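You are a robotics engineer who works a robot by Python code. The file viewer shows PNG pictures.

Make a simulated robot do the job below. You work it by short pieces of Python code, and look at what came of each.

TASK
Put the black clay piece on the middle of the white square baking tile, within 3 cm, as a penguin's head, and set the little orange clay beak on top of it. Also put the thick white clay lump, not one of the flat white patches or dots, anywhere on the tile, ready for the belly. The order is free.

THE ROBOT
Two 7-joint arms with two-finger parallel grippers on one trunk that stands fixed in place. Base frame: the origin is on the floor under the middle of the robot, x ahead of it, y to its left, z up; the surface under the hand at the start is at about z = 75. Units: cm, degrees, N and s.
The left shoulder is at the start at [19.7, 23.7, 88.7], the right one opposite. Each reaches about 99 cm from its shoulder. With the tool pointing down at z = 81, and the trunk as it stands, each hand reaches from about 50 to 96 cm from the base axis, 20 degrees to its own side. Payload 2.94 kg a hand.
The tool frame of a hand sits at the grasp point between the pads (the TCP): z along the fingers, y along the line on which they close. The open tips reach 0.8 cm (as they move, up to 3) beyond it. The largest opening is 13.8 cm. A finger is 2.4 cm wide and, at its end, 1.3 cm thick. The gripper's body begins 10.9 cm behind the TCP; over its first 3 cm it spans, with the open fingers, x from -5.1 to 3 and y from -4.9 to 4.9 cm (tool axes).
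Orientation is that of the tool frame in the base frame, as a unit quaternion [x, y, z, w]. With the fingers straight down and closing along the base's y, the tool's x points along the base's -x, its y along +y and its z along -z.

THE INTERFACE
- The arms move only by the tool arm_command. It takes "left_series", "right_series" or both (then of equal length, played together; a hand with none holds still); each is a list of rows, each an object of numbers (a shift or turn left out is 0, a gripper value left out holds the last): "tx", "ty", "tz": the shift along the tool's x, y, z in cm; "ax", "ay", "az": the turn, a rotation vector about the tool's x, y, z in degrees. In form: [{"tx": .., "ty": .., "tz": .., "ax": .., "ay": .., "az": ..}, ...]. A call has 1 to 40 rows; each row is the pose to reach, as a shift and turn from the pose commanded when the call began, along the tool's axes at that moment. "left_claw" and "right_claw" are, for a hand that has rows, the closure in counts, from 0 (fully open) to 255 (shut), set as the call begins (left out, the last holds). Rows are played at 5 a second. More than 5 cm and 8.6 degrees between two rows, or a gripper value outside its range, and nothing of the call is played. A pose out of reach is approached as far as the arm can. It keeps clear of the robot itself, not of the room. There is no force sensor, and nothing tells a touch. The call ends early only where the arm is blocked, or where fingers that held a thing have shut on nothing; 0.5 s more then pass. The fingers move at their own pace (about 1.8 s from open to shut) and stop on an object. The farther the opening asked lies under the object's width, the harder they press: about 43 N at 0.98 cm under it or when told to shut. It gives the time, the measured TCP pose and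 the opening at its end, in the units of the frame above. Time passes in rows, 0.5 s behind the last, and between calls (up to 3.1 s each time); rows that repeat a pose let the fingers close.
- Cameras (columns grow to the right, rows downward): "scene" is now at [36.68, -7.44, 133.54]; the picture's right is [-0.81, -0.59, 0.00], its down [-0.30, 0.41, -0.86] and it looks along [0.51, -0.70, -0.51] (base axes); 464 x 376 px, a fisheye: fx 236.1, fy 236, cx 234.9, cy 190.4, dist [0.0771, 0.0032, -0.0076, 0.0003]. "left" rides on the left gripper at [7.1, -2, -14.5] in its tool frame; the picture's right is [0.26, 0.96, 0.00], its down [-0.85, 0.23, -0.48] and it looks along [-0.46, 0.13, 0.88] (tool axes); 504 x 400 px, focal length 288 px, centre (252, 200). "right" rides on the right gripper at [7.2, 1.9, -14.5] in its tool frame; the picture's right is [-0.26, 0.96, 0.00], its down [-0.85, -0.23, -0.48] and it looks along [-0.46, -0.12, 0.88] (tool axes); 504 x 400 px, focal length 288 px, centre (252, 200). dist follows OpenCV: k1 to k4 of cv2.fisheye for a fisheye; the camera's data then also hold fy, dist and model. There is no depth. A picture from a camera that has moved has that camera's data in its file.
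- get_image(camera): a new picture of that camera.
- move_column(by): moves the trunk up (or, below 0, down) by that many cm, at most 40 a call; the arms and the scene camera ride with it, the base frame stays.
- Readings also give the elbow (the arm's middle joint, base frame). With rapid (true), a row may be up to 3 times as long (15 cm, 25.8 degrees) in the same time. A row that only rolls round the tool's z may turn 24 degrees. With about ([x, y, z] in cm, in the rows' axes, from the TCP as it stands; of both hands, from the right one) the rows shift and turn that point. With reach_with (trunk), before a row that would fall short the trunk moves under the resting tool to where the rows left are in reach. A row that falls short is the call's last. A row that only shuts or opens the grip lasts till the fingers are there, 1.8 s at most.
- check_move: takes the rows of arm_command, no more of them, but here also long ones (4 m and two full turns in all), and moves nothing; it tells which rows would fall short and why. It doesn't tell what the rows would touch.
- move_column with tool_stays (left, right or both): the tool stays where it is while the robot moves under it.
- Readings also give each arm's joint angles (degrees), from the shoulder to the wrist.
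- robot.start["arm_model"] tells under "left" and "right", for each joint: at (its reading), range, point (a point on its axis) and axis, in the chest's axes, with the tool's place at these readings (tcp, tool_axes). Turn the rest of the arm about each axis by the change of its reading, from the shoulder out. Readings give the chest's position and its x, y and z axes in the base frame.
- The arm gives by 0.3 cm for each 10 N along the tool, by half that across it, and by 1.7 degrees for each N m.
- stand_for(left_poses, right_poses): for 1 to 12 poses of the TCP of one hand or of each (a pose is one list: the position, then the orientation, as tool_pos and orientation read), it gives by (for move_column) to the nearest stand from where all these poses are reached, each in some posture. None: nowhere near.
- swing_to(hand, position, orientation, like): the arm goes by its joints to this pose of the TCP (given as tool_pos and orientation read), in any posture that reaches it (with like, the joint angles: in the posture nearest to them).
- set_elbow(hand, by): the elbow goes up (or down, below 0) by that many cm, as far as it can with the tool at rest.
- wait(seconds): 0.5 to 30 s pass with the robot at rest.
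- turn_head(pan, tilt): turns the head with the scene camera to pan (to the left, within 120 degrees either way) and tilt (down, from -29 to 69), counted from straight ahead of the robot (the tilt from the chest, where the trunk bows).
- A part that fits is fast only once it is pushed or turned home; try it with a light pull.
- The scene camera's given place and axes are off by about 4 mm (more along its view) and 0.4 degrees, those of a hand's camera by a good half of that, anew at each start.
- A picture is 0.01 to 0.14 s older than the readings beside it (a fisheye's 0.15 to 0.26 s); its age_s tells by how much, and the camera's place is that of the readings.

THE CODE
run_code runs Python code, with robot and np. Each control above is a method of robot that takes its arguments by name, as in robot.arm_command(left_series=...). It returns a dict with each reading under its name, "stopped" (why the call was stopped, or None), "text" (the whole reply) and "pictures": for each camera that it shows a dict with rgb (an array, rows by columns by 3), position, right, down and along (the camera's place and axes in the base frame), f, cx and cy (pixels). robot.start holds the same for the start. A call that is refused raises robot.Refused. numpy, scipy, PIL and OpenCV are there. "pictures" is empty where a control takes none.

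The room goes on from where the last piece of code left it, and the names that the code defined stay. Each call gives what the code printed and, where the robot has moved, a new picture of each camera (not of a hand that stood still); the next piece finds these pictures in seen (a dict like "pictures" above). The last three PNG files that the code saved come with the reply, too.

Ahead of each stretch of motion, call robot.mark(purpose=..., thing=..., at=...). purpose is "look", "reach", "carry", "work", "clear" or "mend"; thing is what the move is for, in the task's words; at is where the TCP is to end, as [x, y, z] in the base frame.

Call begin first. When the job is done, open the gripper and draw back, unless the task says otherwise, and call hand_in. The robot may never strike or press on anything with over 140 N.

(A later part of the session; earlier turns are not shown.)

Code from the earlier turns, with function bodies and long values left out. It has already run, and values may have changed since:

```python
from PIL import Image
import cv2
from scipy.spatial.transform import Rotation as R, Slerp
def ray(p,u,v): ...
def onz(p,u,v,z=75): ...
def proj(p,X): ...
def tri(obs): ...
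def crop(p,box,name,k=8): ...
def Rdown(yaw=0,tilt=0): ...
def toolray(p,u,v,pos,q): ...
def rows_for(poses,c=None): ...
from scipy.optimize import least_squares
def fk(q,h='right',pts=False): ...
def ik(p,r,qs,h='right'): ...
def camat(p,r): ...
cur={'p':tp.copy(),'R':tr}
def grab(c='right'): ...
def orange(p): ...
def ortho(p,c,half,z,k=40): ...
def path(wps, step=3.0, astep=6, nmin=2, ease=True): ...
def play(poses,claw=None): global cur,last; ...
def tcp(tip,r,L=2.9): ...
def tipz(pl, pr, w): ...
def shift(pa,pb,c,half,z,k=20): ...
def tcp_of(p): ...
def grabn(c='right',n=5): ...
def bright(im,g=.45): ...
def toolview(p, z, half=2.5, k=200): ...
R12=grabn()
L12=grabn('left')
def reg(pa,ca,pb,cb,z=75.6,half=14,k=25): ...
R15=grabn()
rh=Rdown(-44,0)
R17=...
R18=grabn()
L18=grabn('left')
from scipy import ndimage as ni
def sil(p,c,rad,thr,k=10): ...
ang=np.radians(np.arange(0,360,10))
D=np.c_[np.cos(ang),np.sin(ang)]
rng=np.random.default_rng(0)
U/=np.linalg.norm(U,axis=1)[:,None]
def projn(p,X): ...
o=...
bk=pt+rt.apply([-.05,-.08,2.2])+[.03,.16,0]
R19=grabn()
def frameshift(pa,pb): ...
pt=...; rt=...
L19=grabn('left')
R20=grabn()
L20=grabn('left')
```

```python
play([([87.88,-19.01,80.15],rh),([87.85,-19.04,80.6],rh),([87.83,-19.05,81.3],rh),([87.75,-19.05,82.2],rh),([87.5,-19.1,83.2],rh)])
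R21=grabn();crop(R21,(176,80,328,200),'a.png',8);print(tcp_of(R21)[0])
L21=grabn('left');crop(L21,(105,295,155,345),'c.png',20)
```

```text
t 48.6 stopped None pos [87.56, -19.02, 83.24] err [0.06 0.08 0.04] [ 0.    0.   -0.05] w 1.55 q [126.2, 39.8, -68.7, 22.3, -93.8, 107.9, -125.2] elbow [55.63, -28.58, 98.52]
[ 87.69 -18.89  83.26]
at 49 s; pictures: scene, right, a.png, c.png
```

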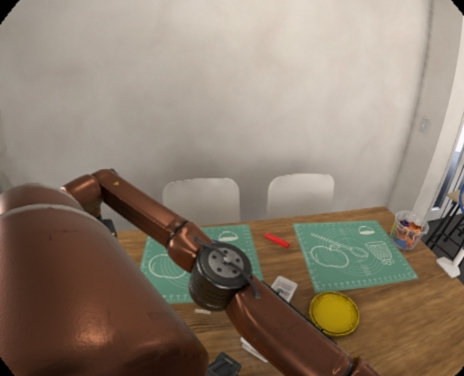

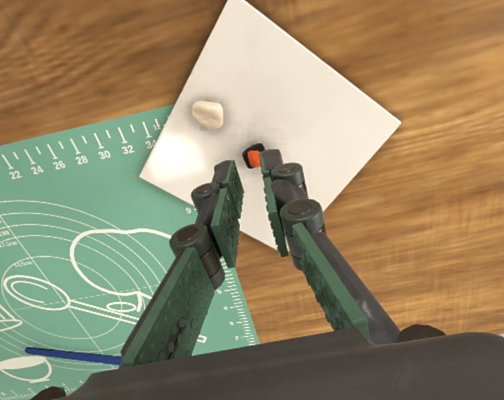

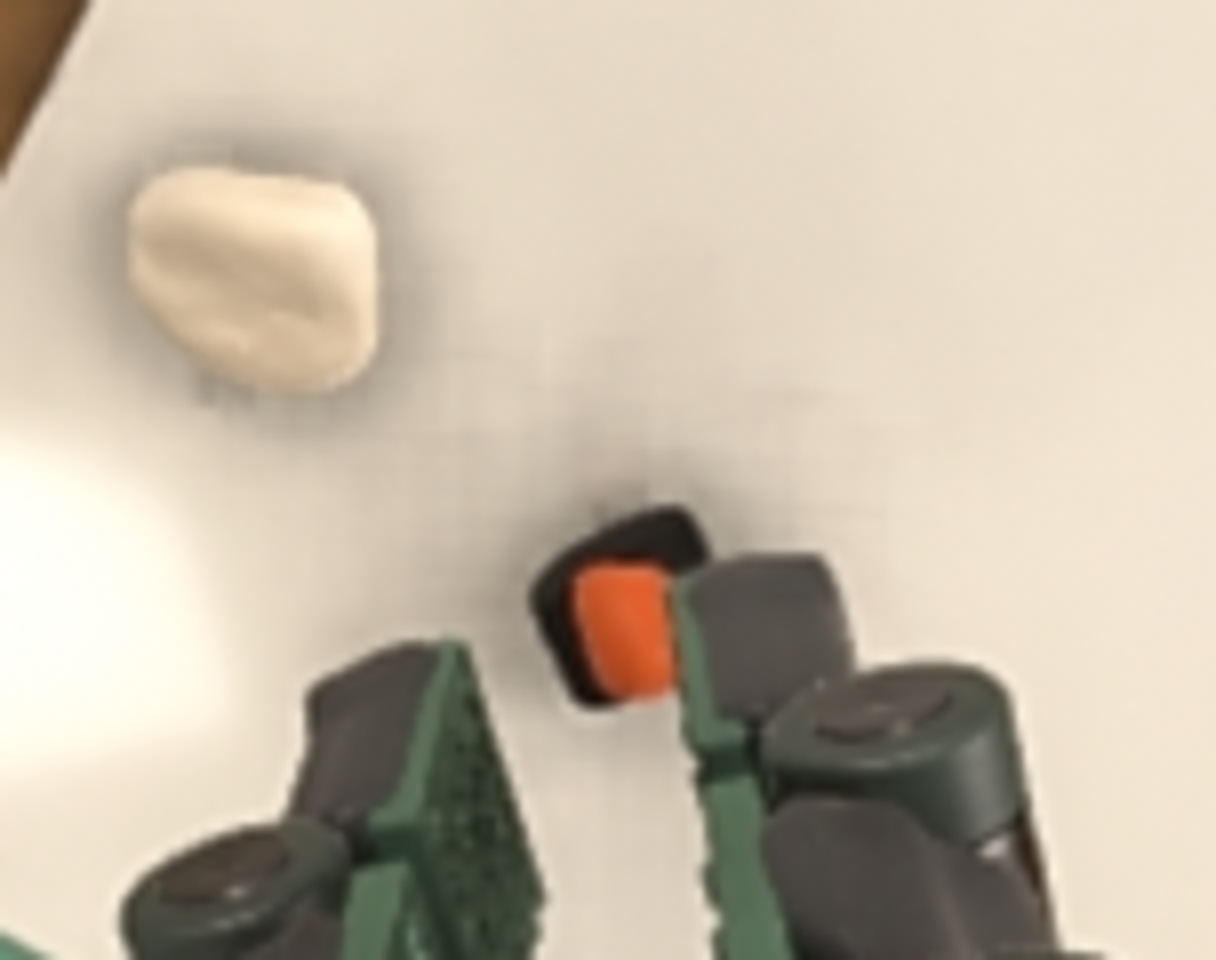

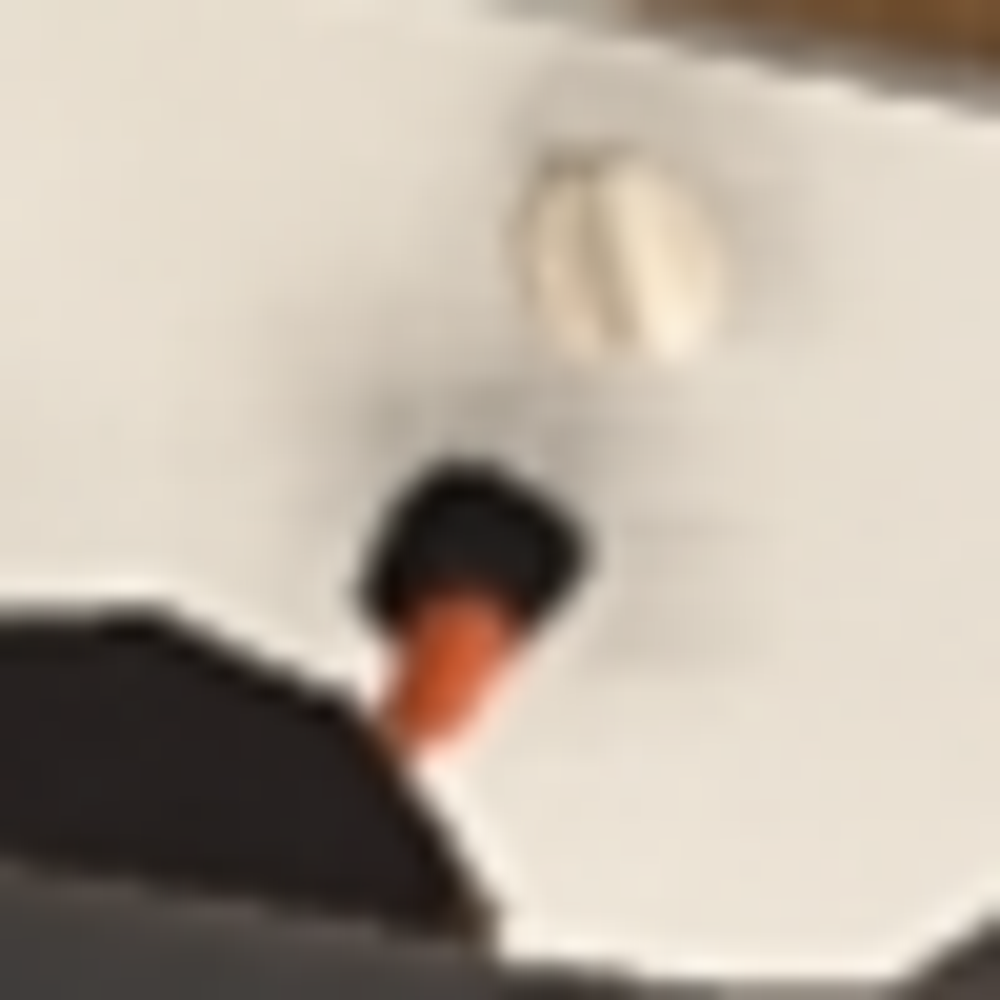

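```python
poses=path([([78,-22,91],Rdown(-20,12))],step=2.5,astep=5)
ck=robot.check_move(right_series=rows_for(poses))['text'];print(ck,len(poses))
if ck.startswith('every'):
    robot.mark(purpose='clear',thing='little orange clay beak',at=[78,-22,91])
    play(poses,claw=0)
    R22=grabn();crop(R22,(0,0,504,400),'a.png',3)
    Image.fromarray(ortho(R22,(88.3,-18.6),10,75.95,50)).save('b.png')
    L22=grabn('left');crop(L22,(80,260,180,350),'c.png',12)
```

```text
every row is in reach 8
t 50.8 stopped None pos [78.12, -22.23, 90.75] err [ 0.12 -0.23 -0.25] [ 0.05  0.1  -0.15] w 13.81 q [131.9, 63.7, -74.9, 67.0, -84.5, 105.3, -127.0] elbow [49.02, -42.02, 103.32]
at 51 s; pictures: scene, right, a.png, b.png, c.png
```

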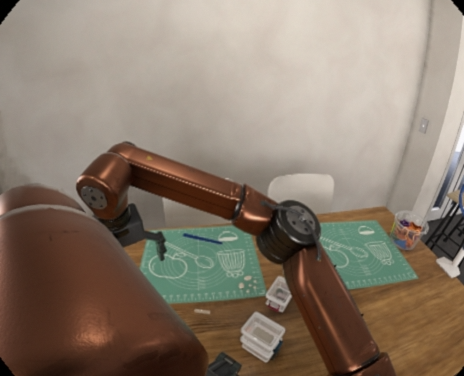

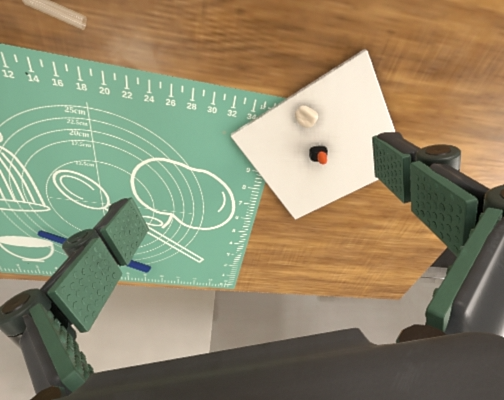

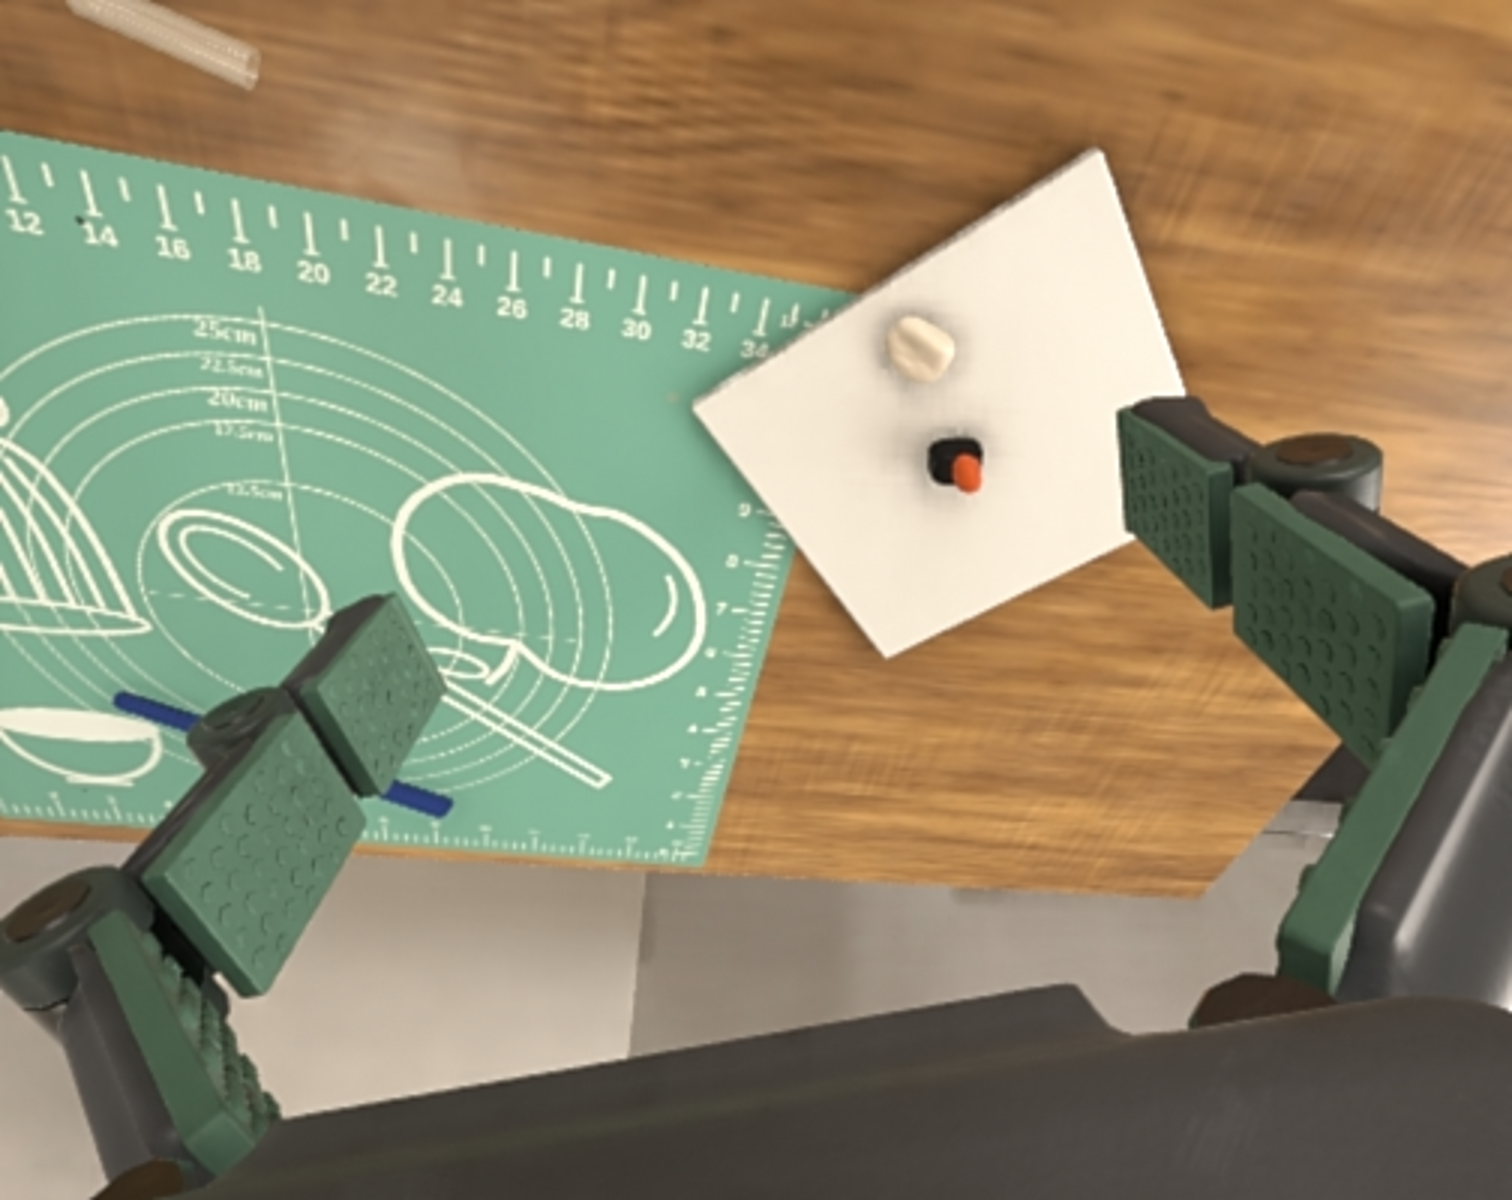

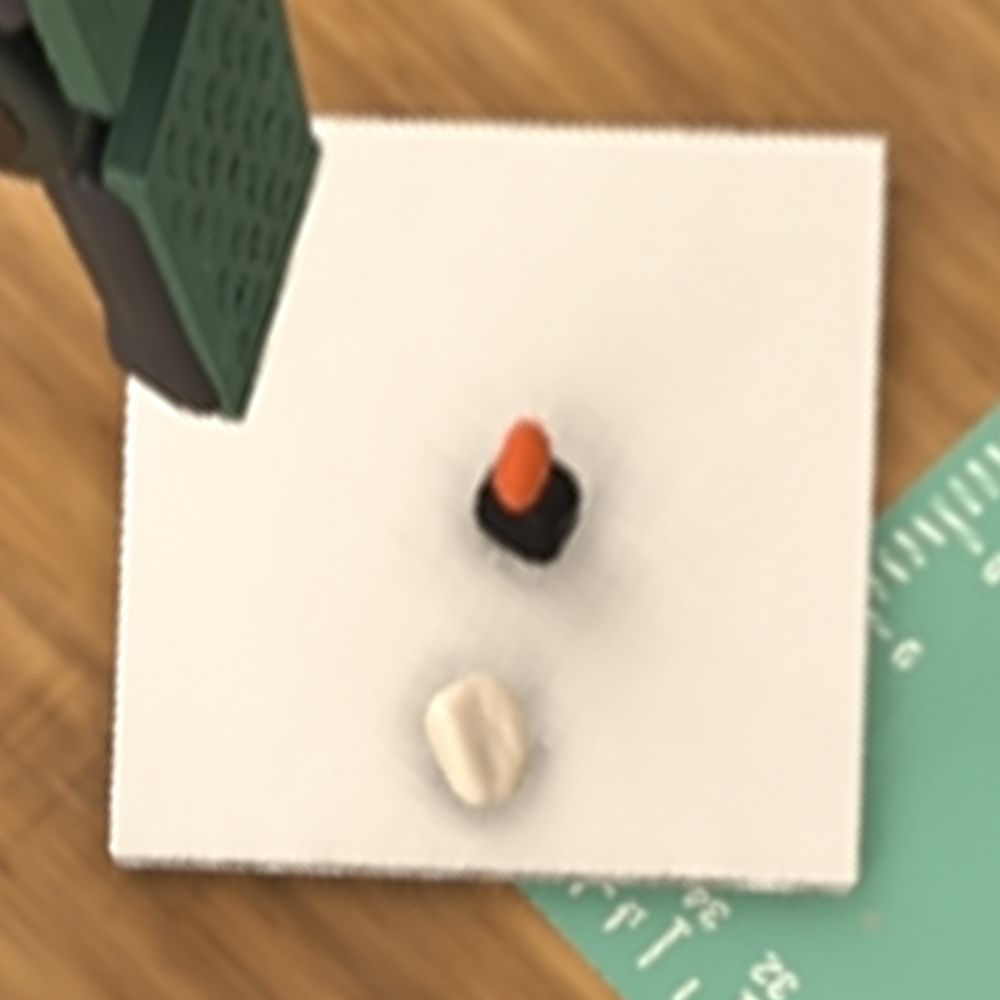

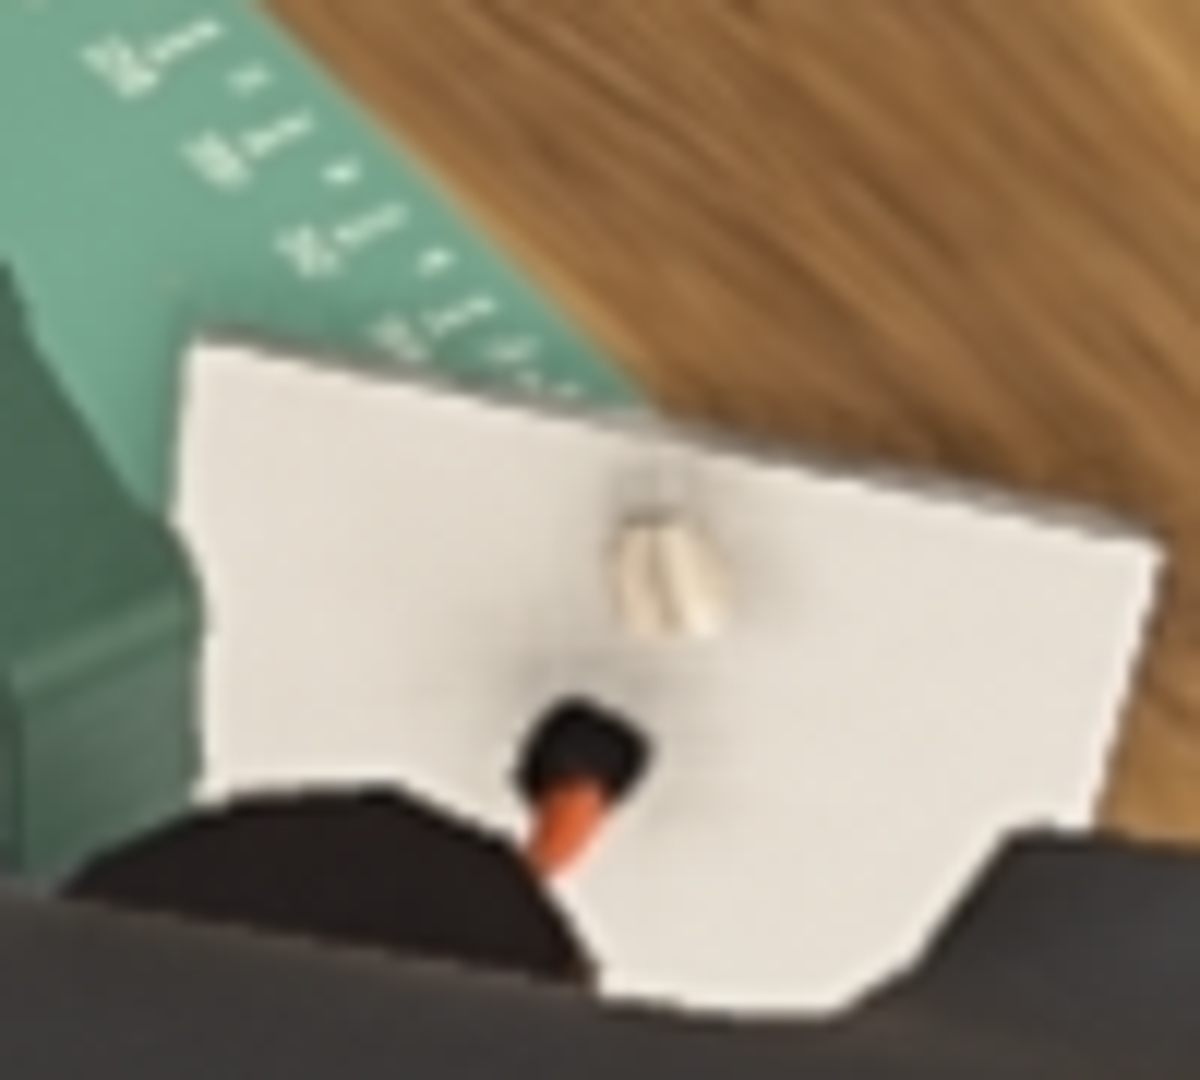

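Request:
hand_in()

```text
Handed in.
```

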